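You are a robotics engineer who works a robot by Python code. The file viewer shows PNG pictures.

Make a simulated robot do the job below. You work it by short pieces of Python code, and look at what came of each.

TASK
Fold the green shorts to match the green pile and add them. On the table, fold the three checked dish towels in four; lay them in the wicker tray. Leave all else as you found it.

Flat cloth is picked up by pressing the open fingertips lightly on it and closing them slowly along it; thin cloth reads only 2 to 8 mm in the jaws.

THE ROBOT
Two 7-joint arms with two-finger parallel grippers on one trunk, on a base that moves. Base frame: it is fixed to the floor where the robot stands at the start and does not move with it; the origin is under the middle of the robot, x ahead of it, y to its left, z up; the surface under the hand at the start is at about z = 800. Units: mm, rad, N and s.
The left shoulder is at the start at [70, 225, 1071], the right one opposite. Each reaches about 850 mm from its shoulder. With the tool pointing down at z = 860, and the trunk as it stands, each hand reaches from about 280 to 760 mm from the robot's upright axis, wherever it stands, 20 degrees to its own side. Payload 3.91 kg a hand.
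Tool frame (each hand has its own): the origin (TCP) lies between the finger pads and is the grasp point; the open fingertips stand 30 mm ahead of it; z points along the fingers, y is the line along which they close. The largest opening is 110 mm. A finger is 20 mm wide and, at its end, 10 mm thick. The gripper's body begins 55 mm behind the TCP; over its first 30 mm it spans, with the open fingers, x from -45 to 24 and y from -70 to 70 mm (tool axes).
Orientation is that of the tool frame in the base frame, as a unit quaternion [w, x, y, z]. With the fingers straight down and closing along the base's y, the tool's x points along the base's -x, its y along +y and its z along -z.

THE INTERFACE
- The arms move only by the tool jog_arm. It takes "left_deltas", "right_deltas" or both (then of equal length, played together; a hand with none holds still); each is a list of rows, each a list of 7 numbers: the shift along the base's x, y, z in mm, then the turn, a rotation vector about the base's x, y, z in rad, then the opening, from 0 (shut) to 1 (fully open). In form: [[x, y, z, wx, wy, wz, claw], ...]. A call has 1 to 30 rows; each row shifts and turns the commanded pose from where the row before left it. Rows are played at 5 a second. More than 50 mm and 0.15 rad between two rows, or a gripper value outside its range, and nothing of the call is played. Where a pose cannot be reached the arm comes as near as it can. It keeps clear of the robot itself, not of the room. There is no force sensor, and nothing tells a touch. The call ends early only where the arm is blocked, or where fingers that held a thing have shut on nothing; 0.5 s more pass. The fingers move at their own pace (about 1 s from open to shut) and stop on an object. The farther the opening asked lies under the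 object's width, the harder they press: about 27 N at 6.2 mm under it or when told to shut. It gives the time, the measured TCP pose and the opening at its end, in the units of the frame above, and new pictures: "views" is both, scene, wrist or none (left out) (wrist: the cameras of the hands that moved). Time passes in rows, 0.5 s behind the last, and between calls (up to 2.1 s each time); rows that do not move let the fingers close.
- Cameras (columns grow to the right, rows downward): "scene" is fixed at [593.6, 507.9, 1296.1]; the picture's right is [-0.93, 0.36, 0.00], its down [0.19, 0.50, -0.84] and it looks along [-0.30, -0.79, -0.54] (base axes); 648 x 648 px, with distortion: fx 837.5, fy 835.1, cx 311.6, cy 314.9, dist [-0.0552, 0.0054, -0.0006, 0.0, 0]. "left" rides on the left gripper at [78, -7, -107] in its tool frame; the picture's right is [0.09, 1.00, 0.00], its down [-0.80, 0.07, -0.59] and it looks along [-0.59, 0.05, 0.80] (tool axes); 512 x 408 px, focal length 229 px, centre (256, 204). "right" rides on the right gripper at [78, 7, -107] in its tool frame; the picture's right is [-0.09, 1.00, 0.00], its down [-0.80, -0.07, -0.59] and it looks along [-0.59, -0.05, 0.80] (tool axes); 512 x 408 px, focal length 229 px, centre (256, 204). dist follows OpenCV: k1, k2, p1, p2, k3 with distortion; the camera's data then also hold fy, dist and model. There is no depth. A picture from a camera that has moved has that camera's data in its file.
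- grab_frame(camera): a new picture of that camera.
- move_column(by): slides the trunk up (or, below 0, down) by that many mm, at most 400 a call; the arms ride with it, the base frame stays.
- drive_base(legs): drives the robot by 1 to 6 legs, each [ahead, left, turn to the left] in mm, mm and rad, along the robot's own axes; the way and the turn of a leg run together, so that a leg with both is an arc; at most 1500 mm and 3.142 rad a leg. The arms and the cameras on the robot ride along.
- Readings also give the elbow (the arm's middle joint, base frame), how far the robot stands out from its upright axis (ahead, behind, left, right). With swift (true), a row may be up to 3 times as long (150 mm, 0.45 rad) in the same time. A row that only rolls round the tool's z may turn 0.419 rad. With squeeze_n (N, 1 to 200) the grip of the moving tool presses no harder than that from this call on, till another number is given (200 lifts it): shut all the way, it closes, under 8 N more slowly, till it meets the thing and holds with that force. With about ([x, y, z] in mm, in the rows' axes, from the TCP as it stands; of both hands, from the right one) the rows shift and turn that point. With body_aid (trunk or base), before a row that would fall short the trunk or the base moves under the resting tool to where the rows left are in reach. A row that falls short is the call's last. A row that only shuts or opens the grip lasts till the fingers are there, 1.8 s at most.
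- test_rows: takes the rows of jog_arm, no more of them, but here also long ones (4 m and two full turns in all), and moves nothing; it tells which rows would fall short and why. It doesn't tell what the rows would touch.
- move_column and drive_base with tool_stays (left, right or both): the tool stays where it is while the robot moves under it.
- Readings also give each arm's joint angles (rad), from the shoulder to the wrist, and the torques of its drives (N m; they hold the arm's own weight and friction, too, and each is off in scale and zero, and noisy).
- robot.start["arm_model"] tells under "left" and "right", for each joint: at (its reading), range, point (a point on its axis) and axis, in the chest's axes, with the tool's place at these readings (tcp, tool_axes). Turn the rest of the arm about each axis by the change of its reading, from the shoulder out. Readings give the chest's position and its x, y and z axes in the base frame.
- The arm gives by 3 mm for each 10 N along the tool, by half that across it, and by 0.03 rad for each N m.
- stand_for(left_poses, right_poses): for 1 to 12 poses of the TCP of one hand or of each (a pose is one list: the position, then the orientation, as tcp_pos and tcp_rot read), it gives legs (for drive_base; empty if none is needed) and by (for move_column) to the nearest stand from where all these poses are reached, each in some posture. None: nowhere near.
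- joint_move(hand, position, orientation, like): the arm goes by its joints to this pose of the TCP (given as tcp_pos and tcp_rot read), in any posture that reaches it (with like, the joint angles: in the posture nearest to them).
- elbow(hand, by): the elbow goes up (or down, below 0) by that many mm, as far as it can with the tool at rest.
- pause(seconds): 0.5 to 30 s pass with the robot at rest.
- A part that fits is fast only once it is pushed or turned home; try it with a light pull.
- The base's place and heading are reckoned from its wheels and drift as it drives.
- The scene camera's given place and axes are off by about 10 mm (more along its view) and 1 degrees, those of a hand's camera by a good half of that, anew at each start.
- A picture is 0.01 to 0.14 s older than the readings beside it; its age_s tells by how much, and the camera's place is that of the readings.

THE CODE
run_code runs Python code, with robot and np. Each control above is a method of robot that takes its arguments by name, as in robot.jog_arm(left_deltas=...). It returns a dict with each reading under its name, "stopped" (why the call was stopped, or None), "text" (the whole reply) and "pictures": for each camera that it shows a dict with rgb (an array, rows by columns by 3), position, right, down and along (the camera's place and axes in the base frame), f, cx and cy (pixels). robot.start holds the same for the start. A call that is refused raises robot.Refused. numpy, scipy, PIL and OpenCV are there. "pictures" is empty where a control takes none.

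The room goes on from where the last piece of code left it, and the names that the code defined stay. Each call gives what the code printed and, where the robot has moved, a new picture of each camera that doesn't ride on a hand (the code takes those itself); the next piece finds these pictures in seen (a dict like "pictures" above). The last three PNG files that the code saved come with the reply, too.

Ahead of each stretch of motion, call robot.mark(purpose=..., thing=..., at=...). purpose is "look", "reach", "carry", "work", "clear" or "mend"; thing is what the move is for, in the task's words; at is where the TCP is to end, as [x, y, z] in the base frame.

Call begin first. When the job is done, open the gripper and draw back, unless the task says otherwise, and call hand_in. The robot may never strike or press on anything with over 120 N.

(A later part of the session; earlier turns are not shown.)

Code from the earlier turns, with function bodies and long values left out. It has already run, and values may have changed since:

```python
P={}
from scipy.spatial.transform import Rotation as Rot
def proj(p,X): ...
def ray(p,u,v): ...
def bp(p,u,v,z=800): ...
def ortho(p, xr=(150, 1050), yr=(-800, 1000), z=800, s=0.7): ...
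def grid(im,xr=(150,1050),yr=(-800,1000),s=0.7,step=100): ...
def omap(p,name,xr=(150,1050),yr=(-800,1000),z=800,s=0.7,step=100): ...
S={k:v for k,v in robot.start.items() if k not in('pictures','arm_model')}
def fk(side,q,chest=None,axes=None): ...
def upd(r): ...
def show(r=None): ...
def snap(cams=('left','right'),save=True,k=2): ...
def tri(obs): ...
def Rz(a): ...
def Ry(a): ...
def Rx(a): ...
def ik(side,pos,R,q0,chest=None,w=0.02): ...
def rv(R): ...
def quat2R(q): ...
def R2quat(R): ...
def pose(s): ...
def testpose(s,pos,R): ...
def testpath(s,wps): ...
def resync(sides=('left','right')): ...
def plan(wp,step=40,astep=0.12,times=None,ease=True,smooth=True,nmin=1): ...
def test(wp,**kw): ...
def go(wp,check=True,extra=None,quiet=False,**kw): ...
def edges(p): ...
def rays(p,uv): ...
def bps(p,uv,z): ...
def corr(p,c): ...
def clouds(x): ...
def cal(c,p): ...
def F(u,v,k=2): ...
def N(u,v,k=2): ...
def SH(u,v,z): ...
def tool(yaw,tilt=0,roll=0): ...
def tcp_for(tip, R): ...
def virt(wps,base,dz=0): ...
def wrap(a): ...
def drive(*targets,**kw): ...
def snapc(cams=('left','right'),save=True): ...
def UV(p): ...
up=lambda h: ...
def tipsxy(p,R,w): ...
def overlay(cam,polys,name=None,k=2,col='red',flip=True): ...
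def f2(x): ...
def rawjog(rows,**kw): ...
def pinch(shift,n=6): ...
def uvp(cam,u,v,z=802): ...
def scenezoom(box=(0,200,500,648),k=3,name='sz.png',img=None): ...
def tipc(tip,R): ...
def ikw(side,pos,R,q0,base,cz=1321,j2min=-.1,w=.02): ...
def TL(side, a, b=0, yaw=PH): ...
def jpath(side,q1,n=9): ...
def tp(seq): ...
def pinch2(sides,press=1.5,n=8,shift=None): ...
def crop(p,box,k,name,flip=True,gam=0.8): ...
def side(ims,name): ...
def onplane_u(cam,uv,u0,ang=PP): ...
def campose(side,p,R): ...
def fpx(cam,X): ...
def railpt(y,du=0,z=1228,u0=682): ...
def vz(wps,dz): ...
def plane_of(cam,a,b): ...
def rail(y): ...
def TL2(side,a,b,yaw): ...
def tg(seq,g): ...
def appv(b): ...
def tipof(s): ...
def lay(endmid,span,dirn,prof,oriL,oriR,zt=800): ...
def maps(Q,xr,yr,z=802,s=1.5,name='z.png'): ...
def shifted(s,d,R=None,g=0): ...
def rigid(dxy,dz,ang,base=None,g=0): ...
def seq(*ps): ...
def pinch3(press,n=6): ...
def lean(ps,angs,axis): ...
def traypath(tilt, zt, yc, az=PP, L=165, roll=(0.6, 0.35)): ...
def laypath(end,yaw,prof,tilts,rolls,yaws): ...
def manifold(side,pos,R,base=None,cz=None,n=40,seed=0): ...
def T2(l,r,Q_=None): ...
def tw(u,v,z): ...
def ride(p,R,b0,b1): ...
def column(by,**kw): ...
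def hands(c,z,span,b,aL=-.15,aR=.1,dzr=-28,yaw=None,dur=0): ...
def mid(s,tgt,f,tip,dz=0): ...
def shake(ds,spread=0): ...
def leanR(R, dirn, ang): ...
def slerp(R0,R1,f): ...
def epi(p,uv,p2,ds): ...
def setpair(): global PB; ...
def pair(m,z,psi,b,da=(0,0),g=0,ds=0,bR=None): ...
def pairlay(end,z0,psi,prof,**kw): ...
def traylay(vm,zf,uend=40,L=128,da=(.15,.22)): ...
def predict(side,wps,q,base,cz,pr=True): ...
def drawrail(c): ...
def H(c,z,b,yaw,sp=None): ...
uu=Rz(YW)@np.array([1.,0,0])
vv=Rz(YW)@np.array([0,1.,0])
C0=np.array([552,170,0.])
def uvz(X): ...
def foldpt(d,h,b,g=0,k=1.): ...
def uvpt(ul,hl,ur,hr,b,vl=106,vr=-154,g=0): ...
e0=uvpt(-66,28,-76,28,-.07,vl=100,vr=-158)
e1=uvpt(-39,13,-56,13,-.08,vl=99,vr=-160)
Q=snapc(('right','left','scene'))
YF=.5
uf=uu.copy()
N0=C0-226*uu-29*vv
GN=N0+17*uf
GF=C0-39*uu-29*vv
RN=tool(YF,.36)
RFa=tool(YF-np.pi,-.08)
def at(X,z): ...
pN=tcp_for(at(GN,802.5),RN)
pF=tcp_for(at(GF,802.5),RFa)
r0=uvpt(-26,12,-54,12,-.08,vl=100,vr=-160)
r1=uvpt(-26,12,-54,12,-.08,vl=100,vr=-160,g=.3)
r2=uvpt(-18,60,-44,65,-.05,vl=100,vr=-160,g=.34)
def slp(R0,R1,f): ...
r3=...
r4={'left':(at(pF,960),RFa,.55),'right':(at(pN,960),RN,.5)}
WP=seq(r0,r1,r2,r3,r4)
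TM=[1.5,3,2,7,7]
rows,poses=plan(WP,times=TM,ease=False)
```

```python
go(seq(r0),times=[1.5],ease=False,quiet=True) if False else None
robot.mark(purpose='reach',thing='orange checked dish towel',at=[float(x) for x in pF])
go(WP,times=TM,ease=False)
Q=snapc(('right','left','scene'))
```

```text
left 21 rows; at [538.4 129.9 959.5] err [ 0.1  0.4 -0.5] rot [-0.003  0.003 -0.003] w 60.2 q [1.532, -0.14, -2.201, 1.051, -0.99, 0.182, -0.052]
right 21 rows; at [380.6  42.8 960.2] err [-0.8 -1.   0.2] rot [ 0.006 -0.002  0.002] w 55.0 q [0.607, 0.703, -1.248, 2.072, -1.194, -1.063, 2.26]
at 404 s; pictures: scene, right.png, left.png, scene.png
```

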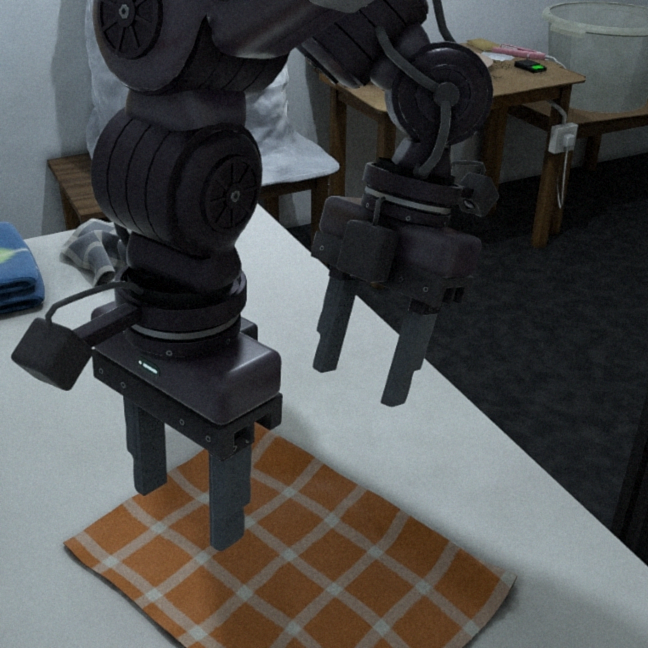

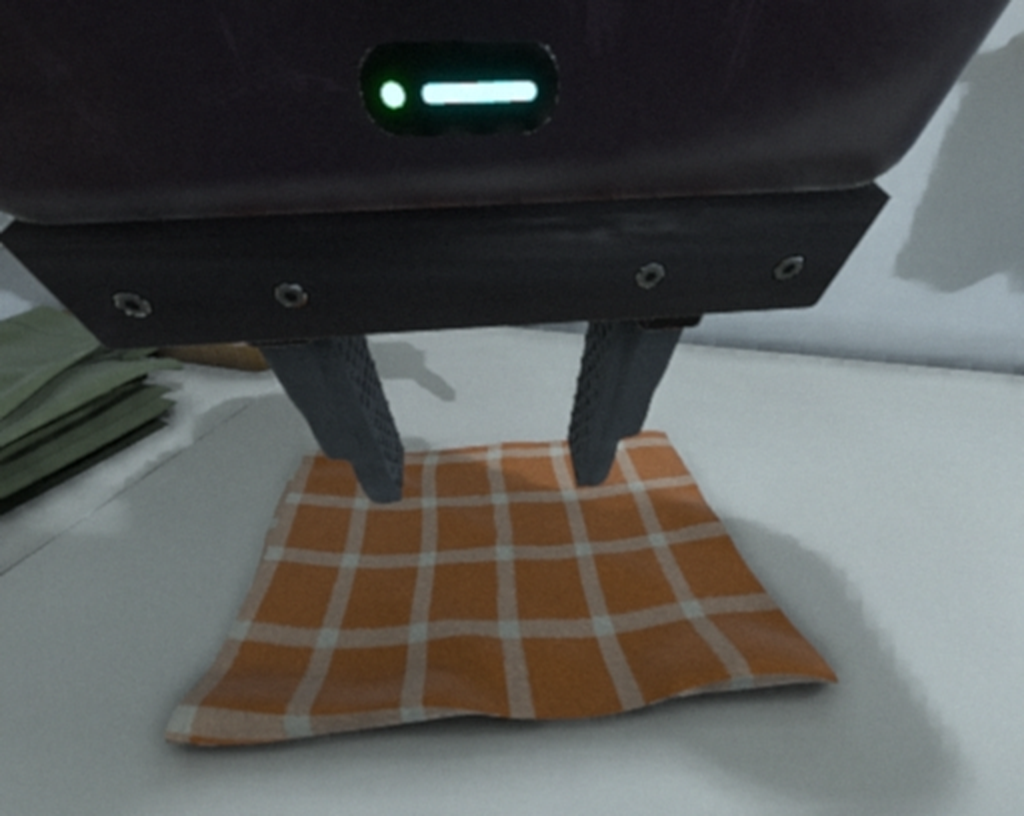

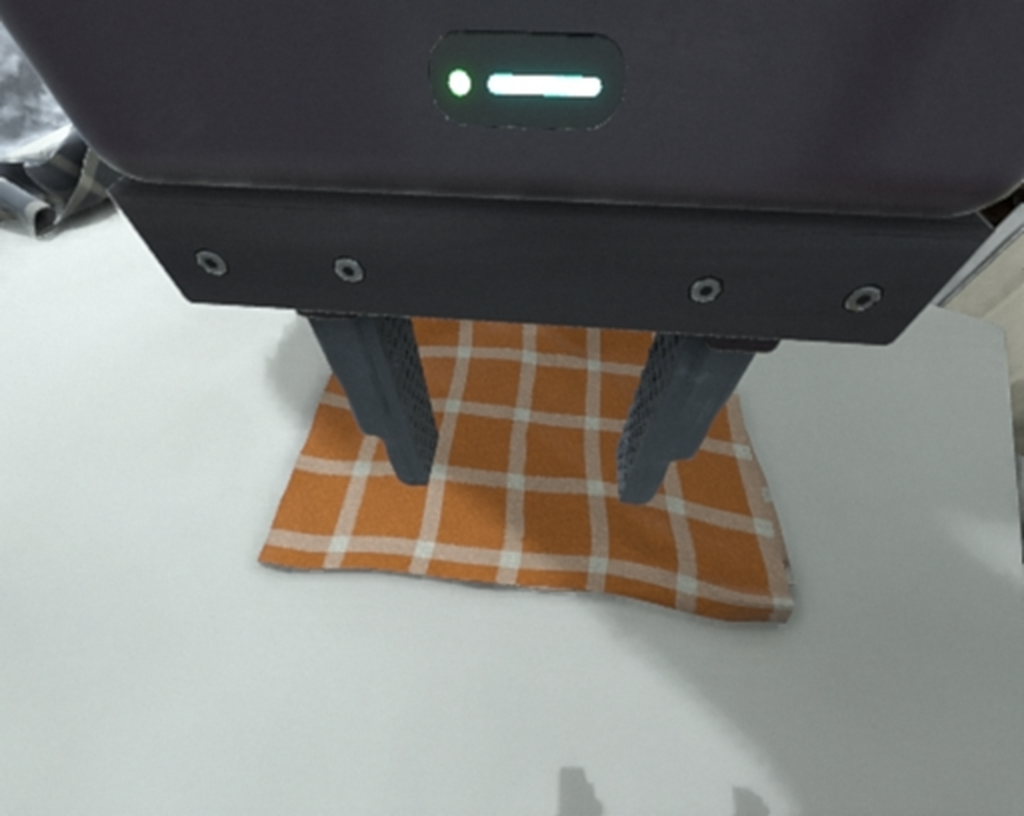

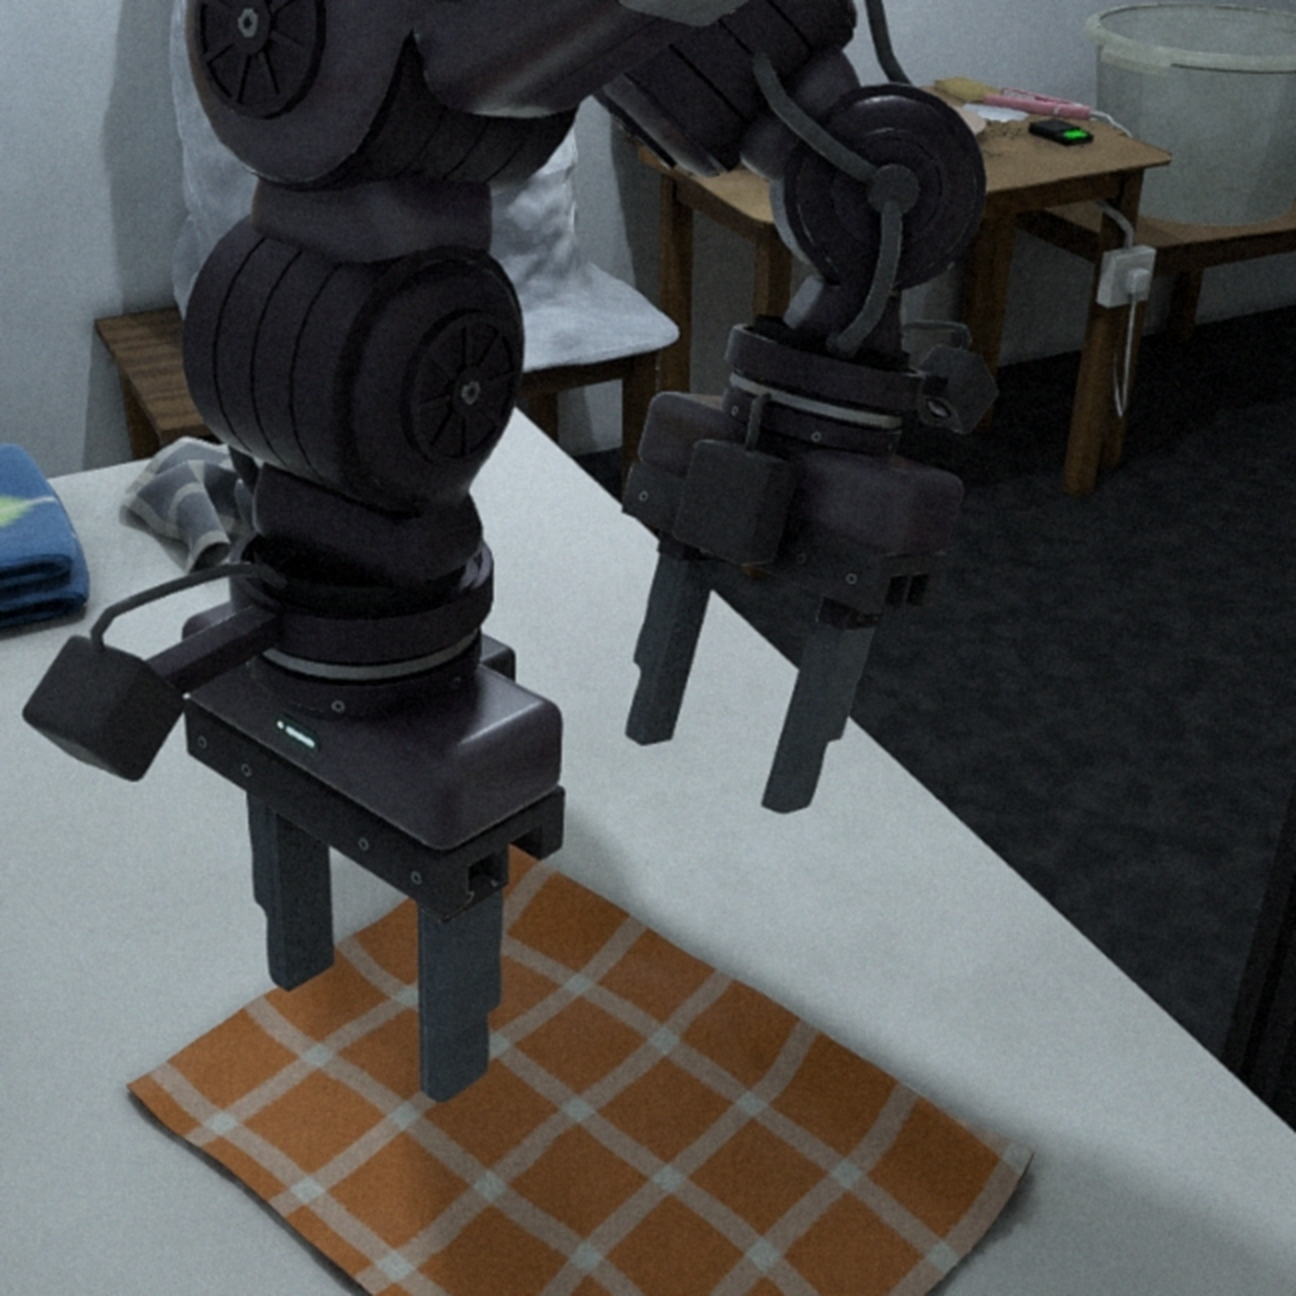

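```python
for n,px,z in [('hem R corner',(258,560),805),('hem L corner',(788,622),805),('c3 s9',(510,560),805),('c3 hem',(507,584),805),('c2 hem',(595,591),805),('c3 s8',(515,482),805),('c3 s7',(521,415),805),('c3 s6',(528,358),805)]:
    print(n,uvz(bp(Q['left'],*F(*px),z=z)))
for n,px,z in [('spine L',(166,739),810),('spine R',(837,681),808),('c3 spine',(522,716),806),('c3 s6',(510,629),806),('c3 s7',(505,553),805),('c2 spine',(413,714),815)]:
    print(n,uvz(bp(Q['right'],*F(*px),z=z)))
print(T2((515,482),(499,498)),T2((521,415),(505,553)),T2((528,358),(510,629)),T2((510,560),(495,455)))
crop(P['left'],(240,480,820,650),2,'a.png'); crop(P['right'],(150,600,860,780),2,'b.png')
```

```text
hem R corner [ -15. -178.  805.]
hem L corner [-10. 114. 805.]
c3 s9 [-28. -35. 805.]
c3 hem [-15. -35. 805.]
c2 hem [-16.  13. 805.]
c3 s8 [-75. -36. 805.]
c3 s7 [-124.  -37.  805.]
c3 s6 [-174.  -36.  805.]
spine L [-217.  117.  810.]
spine R [-224. -181.  808.]
c3 spine [-223.  -36.  806.]
c3 s6 [-181.  -34.  806.]
c3 s7 [-131.  -35.  805.]
c2 spine [-221.   11.  815.]
(array([501. , 101.5, 799.8]), [array([-0.5, -0.1]), array([-0.5,  0.1])]) (array([457.6,  77.3, 800.2]), [array([-0.5, -0.1]), array([-0.5,  0.1])]) (array([412.8,  54. , 800.1]), [array([-0.5, -0.1]), array([-0.7,  0.1])]) (array([543.3, 125.6, 800.6]), [array([ 0.1, -0. ]), array([ 0.1, -0. ])])
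at 404 s; pictures: a.png, b.png
```

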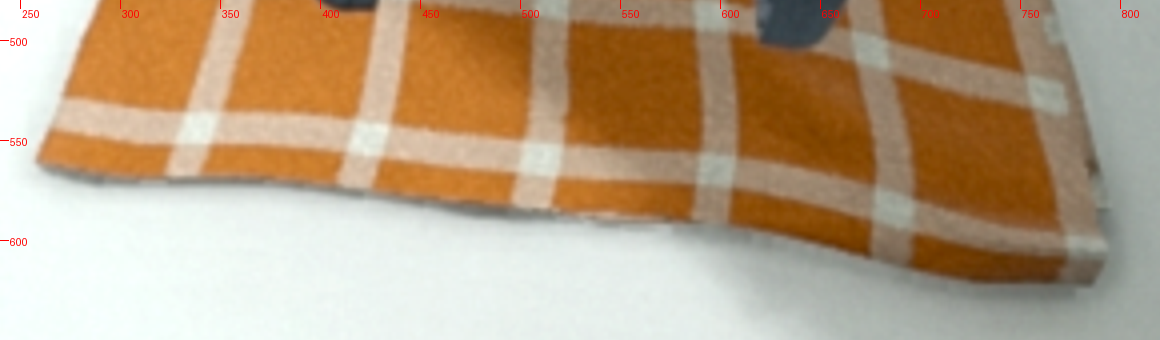

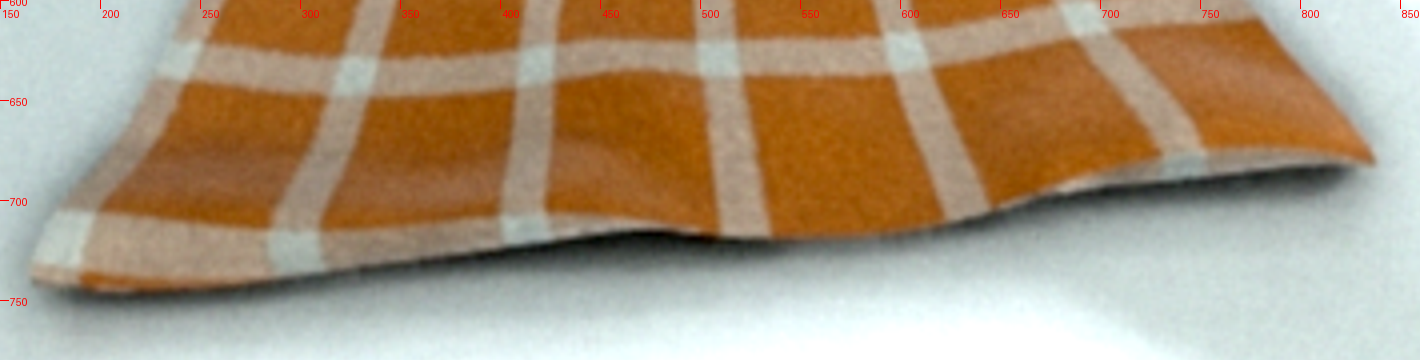

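```python
GN=C0-206*uu-31*vv; GF=C0-25*uu-31*vv; RFb=tool(YF-np.pi,0.)
pN=tcp_for(at(GN,802.5),RN); pF=tcp_for(at(GF,802.5),RFb); print(pN,pF)
robot.mark(purpose='reach',thing='orange checked dish towel',at=[float(x) for x in pF])
column(-106)
go({'left':[(pF+up(7),RFb,.58),(pF,RFb,.58)],'right':[(pN+up(7),RN,.52),(pN,RN,.52)]},times=[2,1.5],ease=False)
Q=snapc(('right','left','scene'))
```

```text
[385.019  43.454 834.1  ] [544.923 130.809 832.5  ]
chest [24.2, 30.0, 1285.9] stopped None [('left', array([-0.5,  0.2,  0.5])), ('right', array([-0.6, -1.3,  1. ]))]
left 4 rows; at [544.9 131.1 833.1] err [-0.   0.3  0.6] rot [-0.002  0.001 -0.001] w 63.2 q [1.421, -0.183, -2.161, 0.826, -1.04, 0.251, -0.209]
right 4 rows; at [384.5  42.1 834.4] err [-0.5 -1.4  0.3] rot [0.007 0.003 0.003] w 57.0 q [0.604, 0.728, -1.302, 2.025, -1.016, -1.045, 2.115]
at 407 s; pictures: scene, right.png, left.png, scene.png
```

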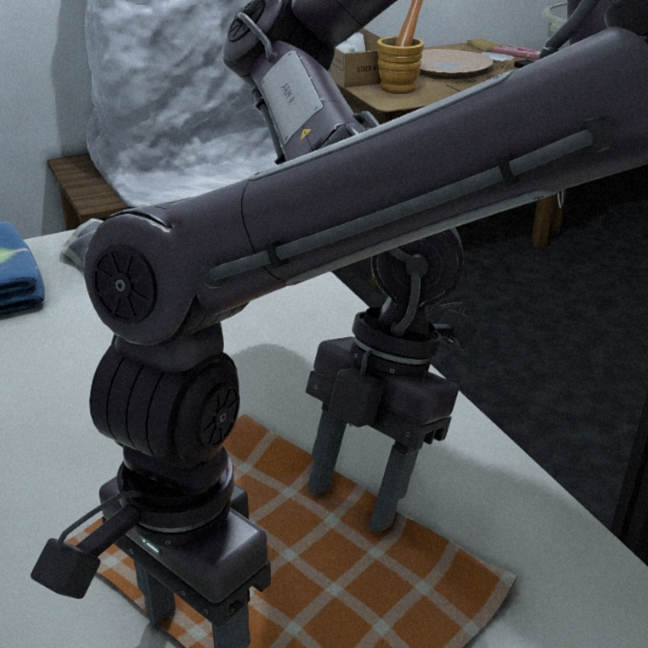

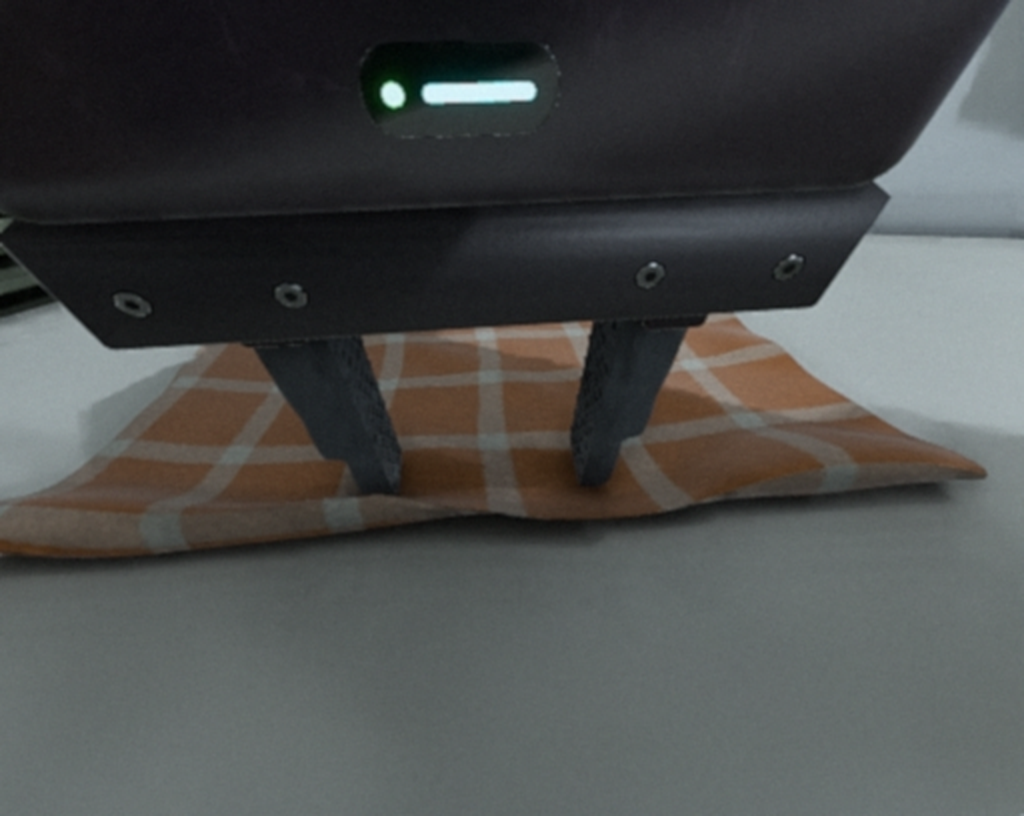

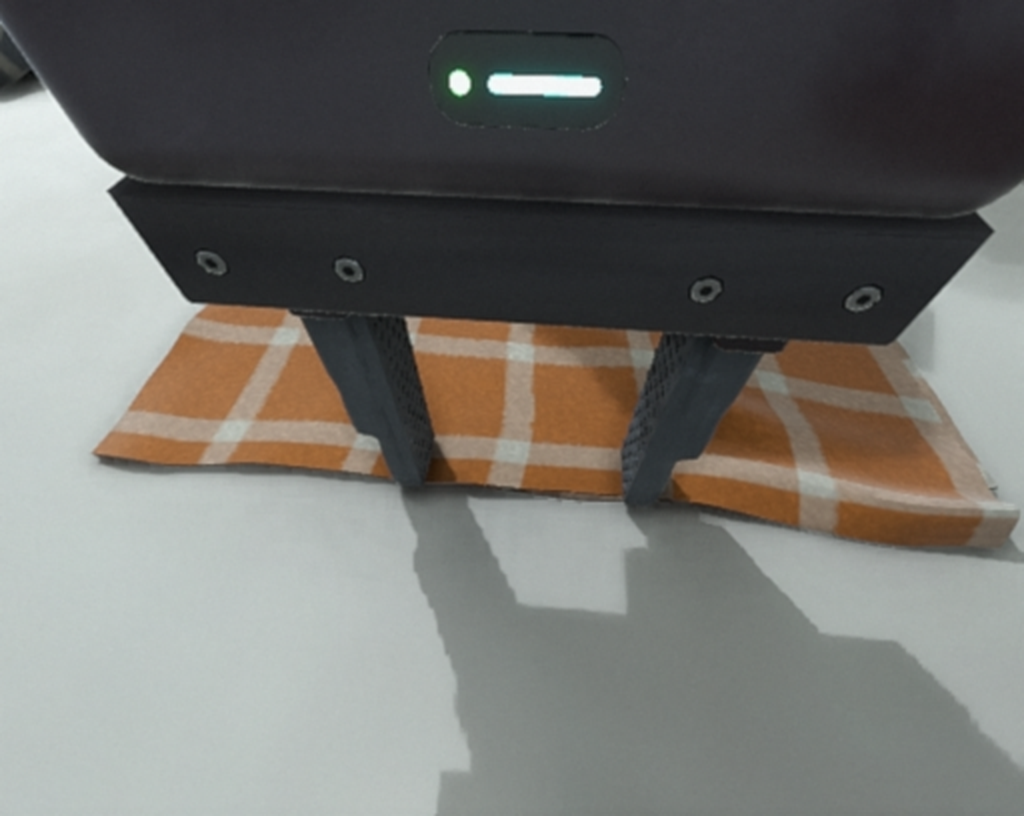

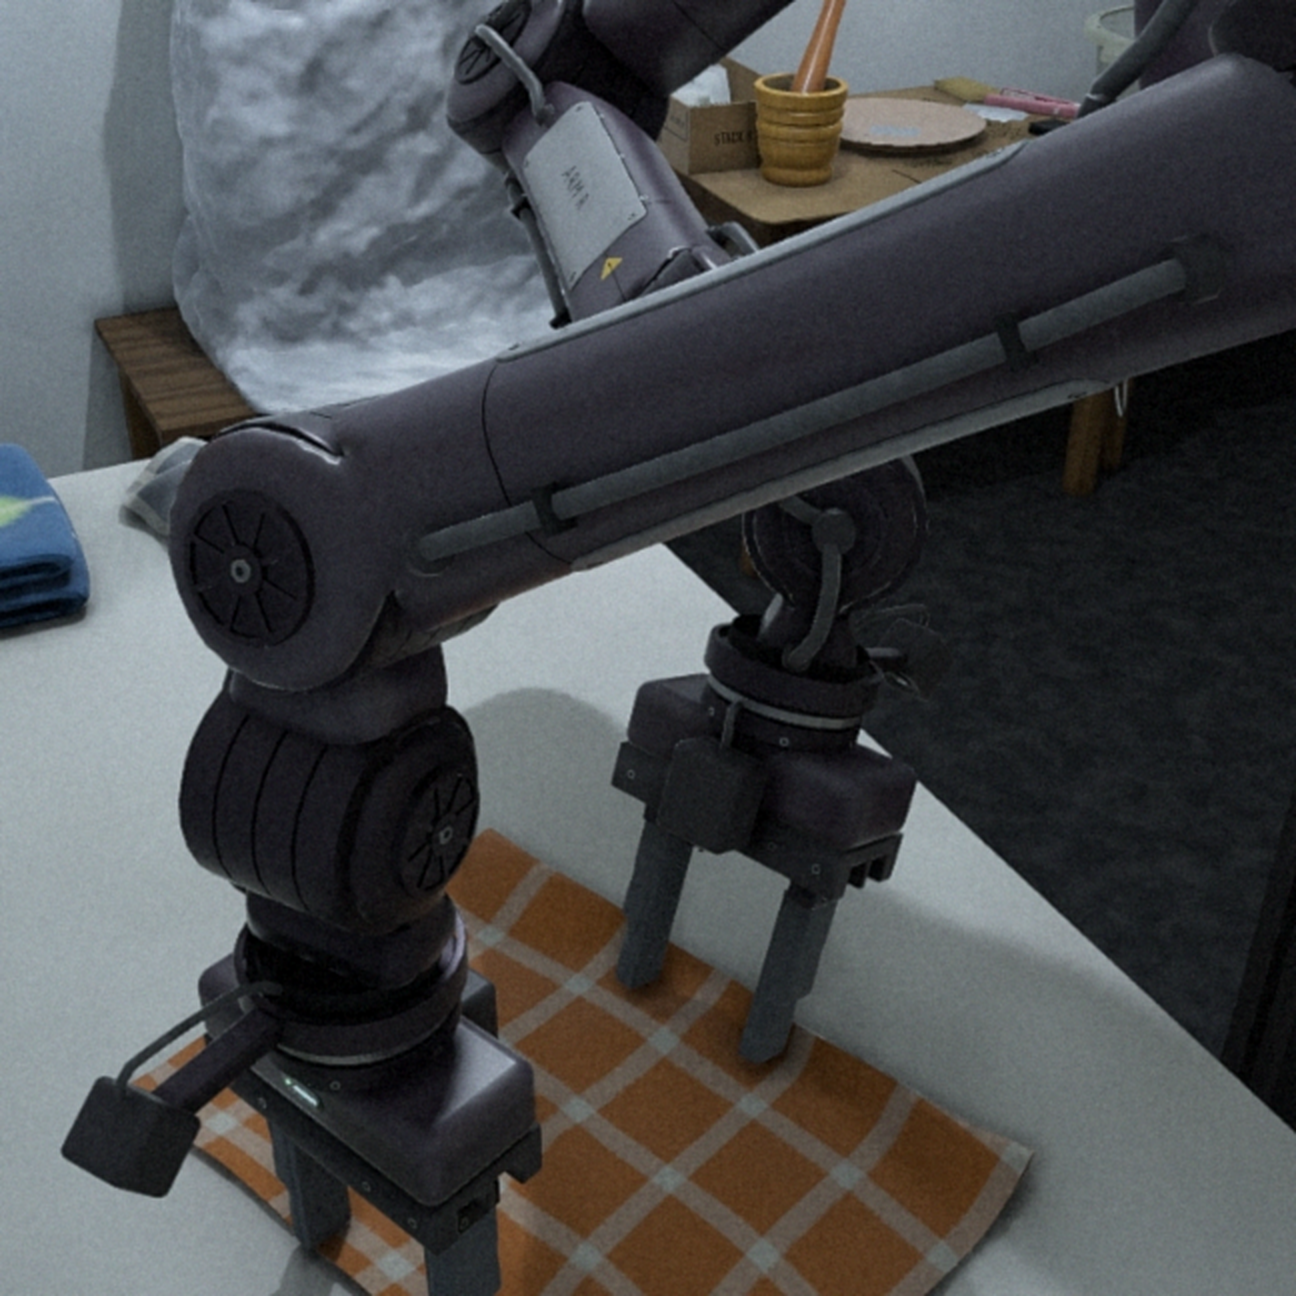

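```python
robot.mark(purpose='work',thing='orange checked dish towel',at=[float(x) for x in pF])
r=pinch3({'left':3.6,'right':3.0},n=8)
Q=snapc(('right','left'))
```

```text
left at [544.7 129.1 832.7] err [-0.2 -1.7  3.8] w 12.0 stopped None
right at [384.8  42.5 833.8] err [-0.2 -1.   2.7] w 7.0 stopped None
at 417 s; pictures: scene, right.png, left.png
```

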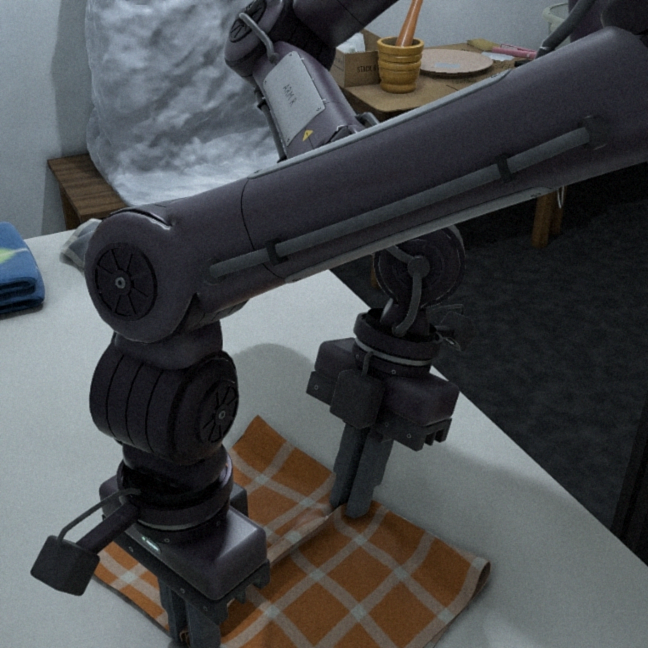

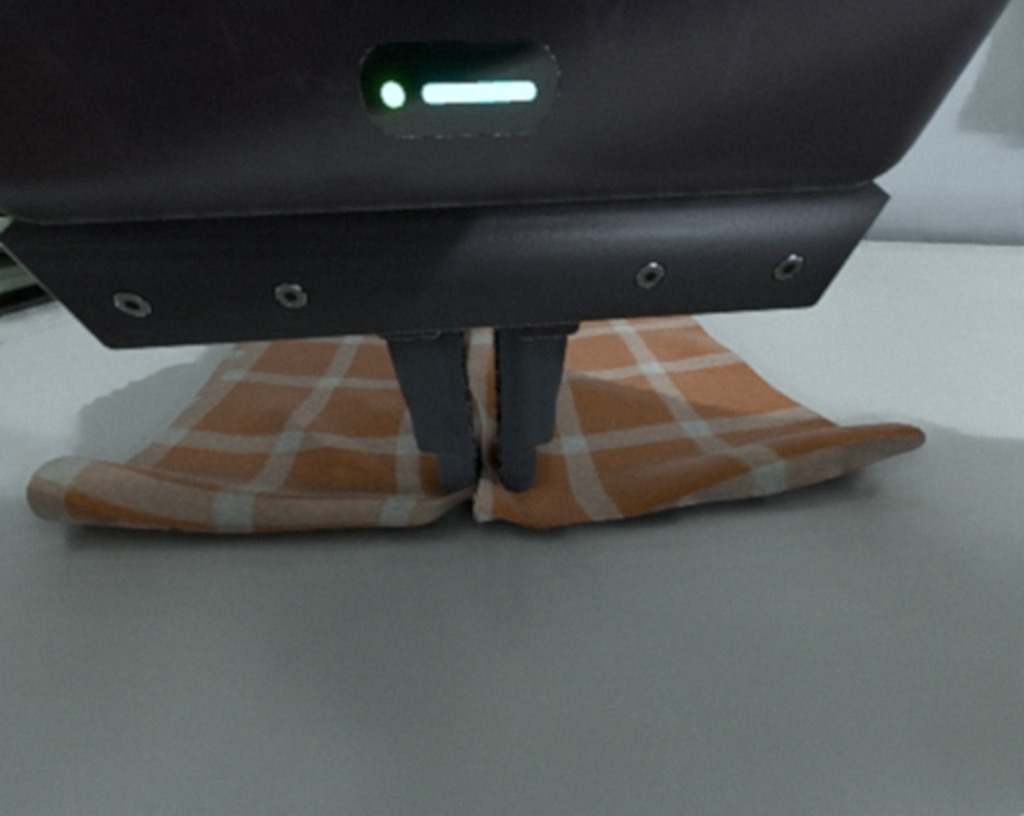

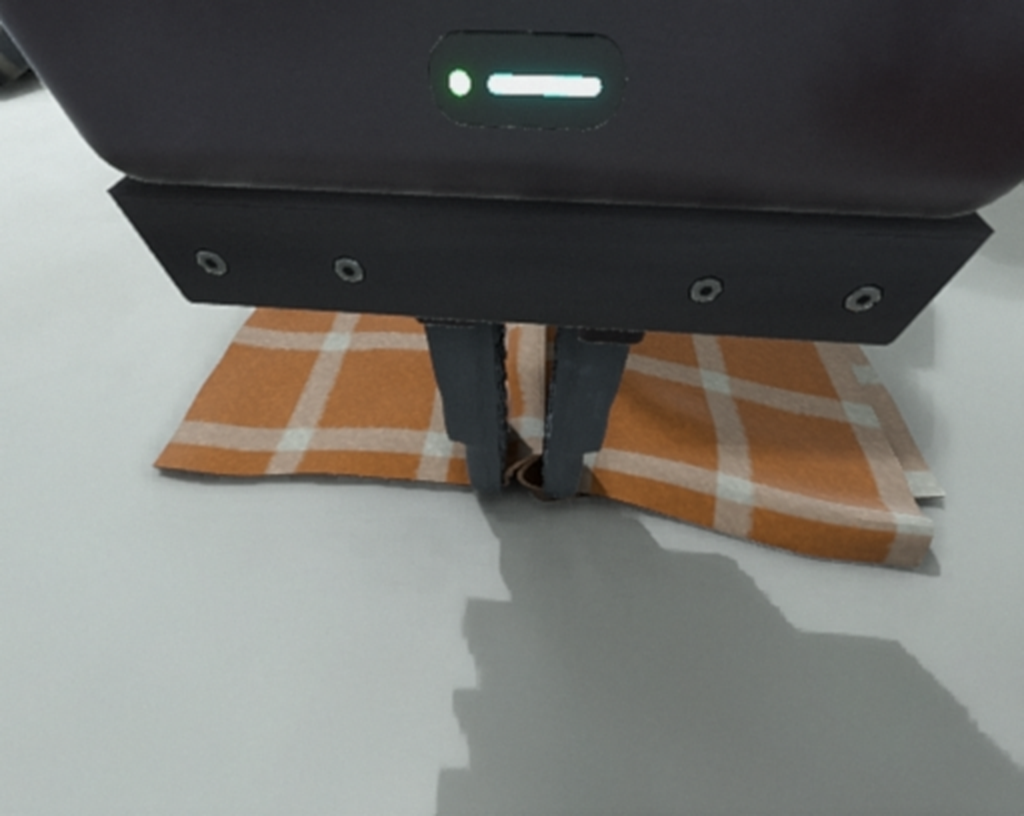

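```python
Q=snapc(('left',),save=False)
crop(P['left'],(460,400,620,520),7,'a.png',gam=.55); crop(P['left'],(760,340,980,590),4,'b.png')
print(uvz(bp(Q['left'],*F(943,496),z=802)),uvz(bp(Q['left'],*F(925,565),z=805)),uvz(bp(Q['left'],*F(155,466),z=805)))
```

```text
[-28. 104. 802.] [ -3.  86. 805.] [ -13. -153.  805.]
at 417 s; pictures: a.png, b.png
```

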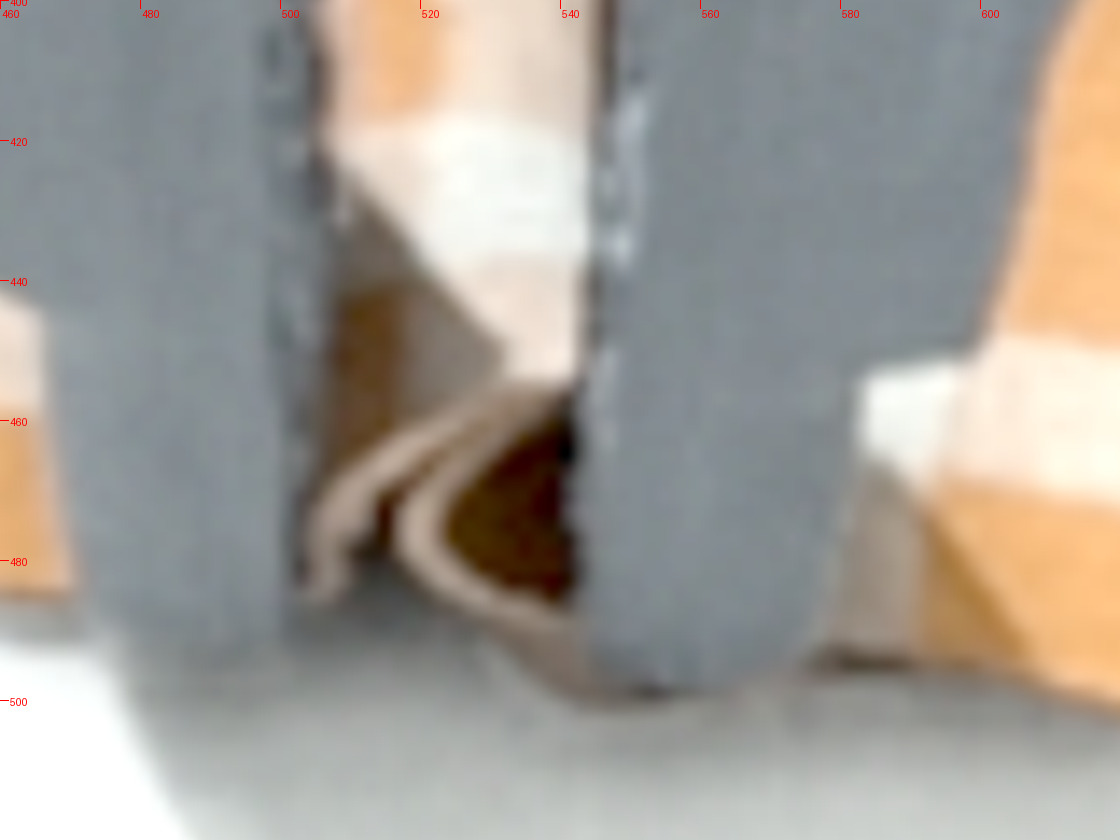

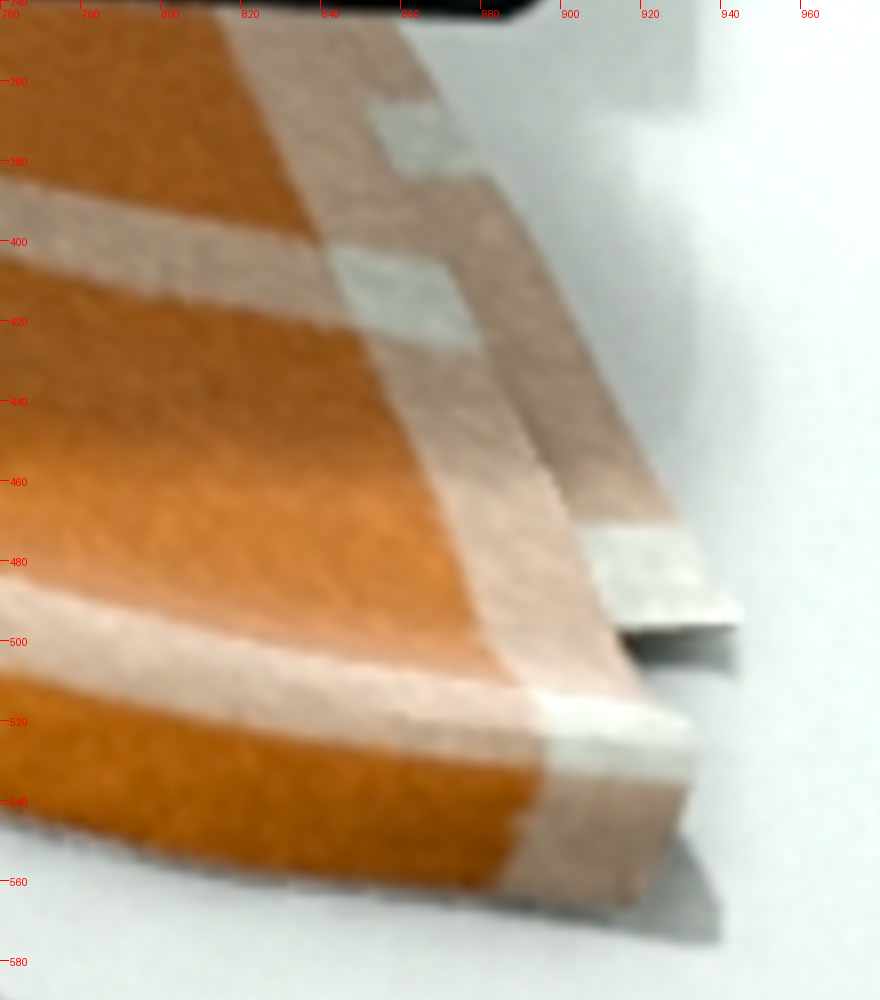

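```python
setpair(); m0=PB['mid']; psi=PB['psi']
a0=pair(m0,838,psi,0)
robot.mark(purpose='work',thing='orange checked dish towel',at=[float(x) for x in pair(m0+np.array([35,-18,0]),945,psi+.3,.1)['left'][0]])
go(seq(a0),step=12)
Q=snapc(('right','left'))
crop(P['left'],(400,380,680,600),4,'a.png',gam=.55)
```

```text
0.49999999999999994 171.64103176322067 [469.608  89.665 800.961] -4.122742332750931
left 5 rows; at [544.3 131.3 865.9] err [-0.6  0.5 -0. ] rot [ 0.005  0.003 -0.001] w 9.5 q [1.494, -0.145, -2.11, 0.923, -1.094, 0.243, -0.185]
right 5 rows; at [384.5  42.1 868.4] err [-0.5 -1.4  0.3] rot [ 0.004 -0.005  0.006] w 2.0 q [0.602, 0.688, -1.189, 2.089, -1.306, -1.056, 2.325]
at 418 s; pictures: scene, right.png, left.png, a.png
```

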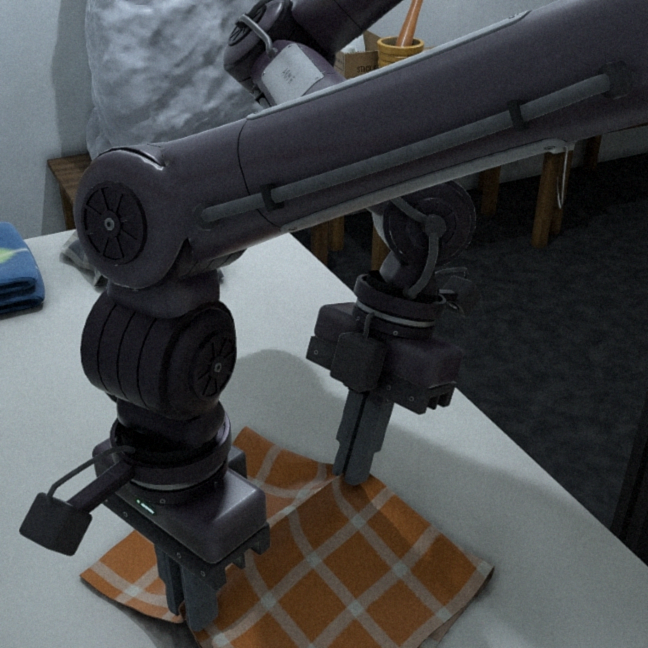

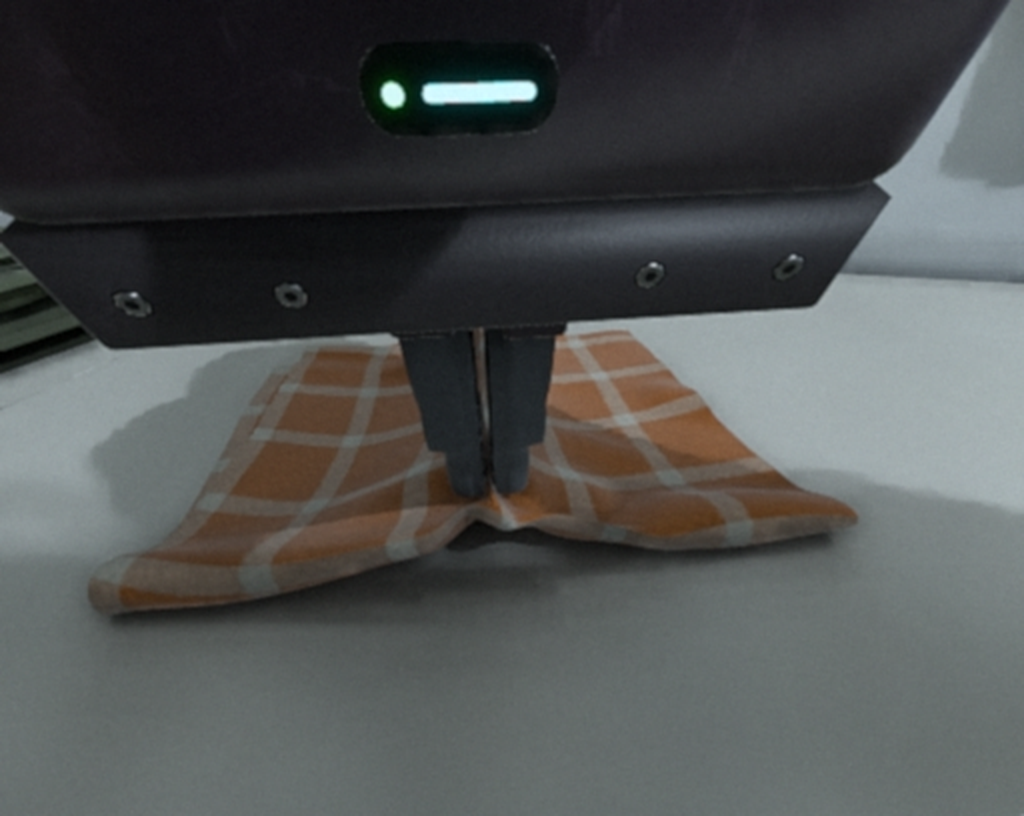

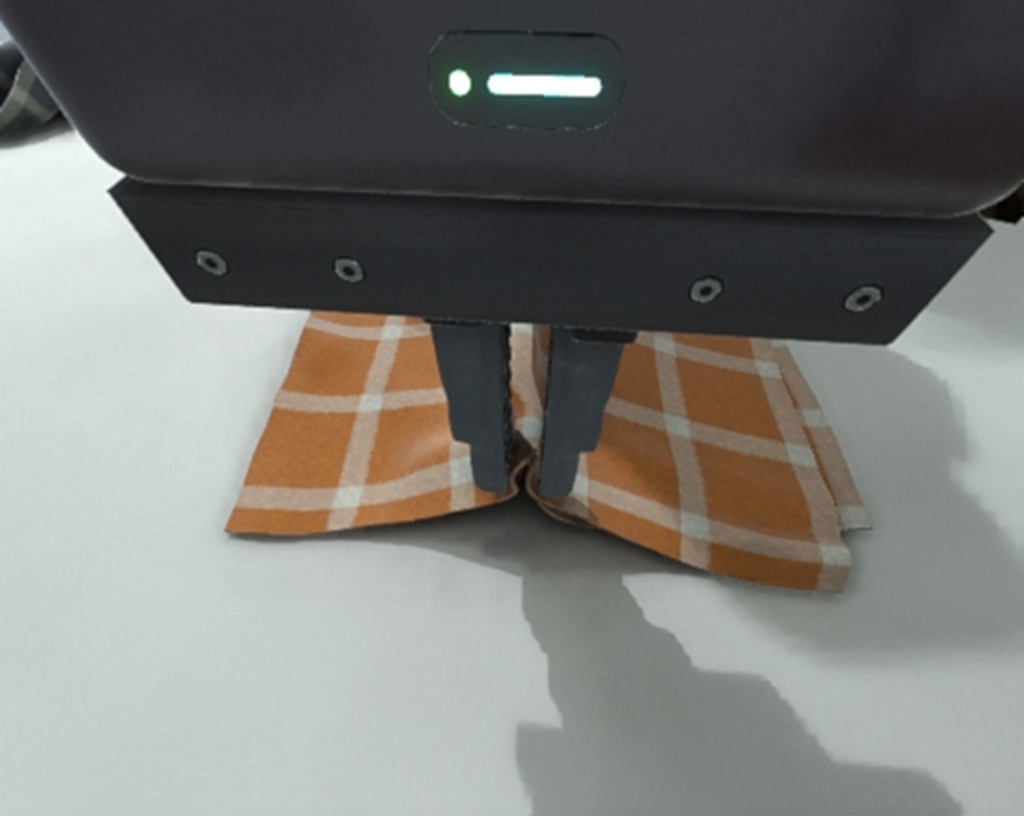

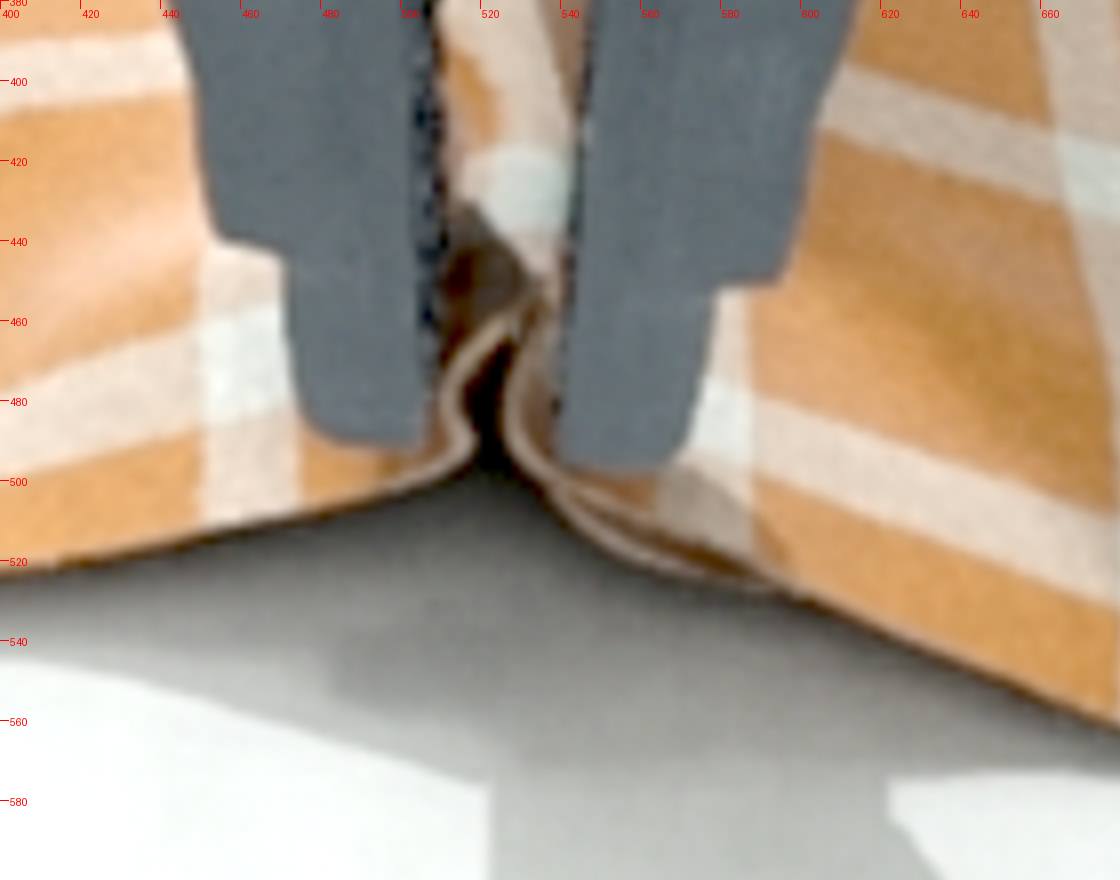

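```python
Q=snapc(('right','left','scene'),save=False)
crop(P['right'],(380,400,620,580),5,'a.png',gam=.55)
scenezoom((270,400,430,560),7,'b.png',img=P['scene'])
scenezoom((110,530,270,648),7,'c.png',img=P['scene'])
r=upd(robot.grab_frame(camera='scene')) if False else None
show()
```

```text
left [544.3, 131.3, 865.9] [-0.003, 0.969, 0.247, -0.001] w 9.5 q [1.494, -0.145, -2.11, 0.923, -1.094, 0.243, -0.185]
right [384.5, 42.1, 868.4] [0.176, -0.246, 0.952, 0.046] w 2.0 q [0.602, 0.688, -1.189, 2.089, -1.306, -1.056, 2.325]
base [17.5, 29.7, 0.262] chest [24.5, 30.2, 1286.0] t 418.3 stopped None
at 418 s; pictures: a.png, b.png, c.png
```

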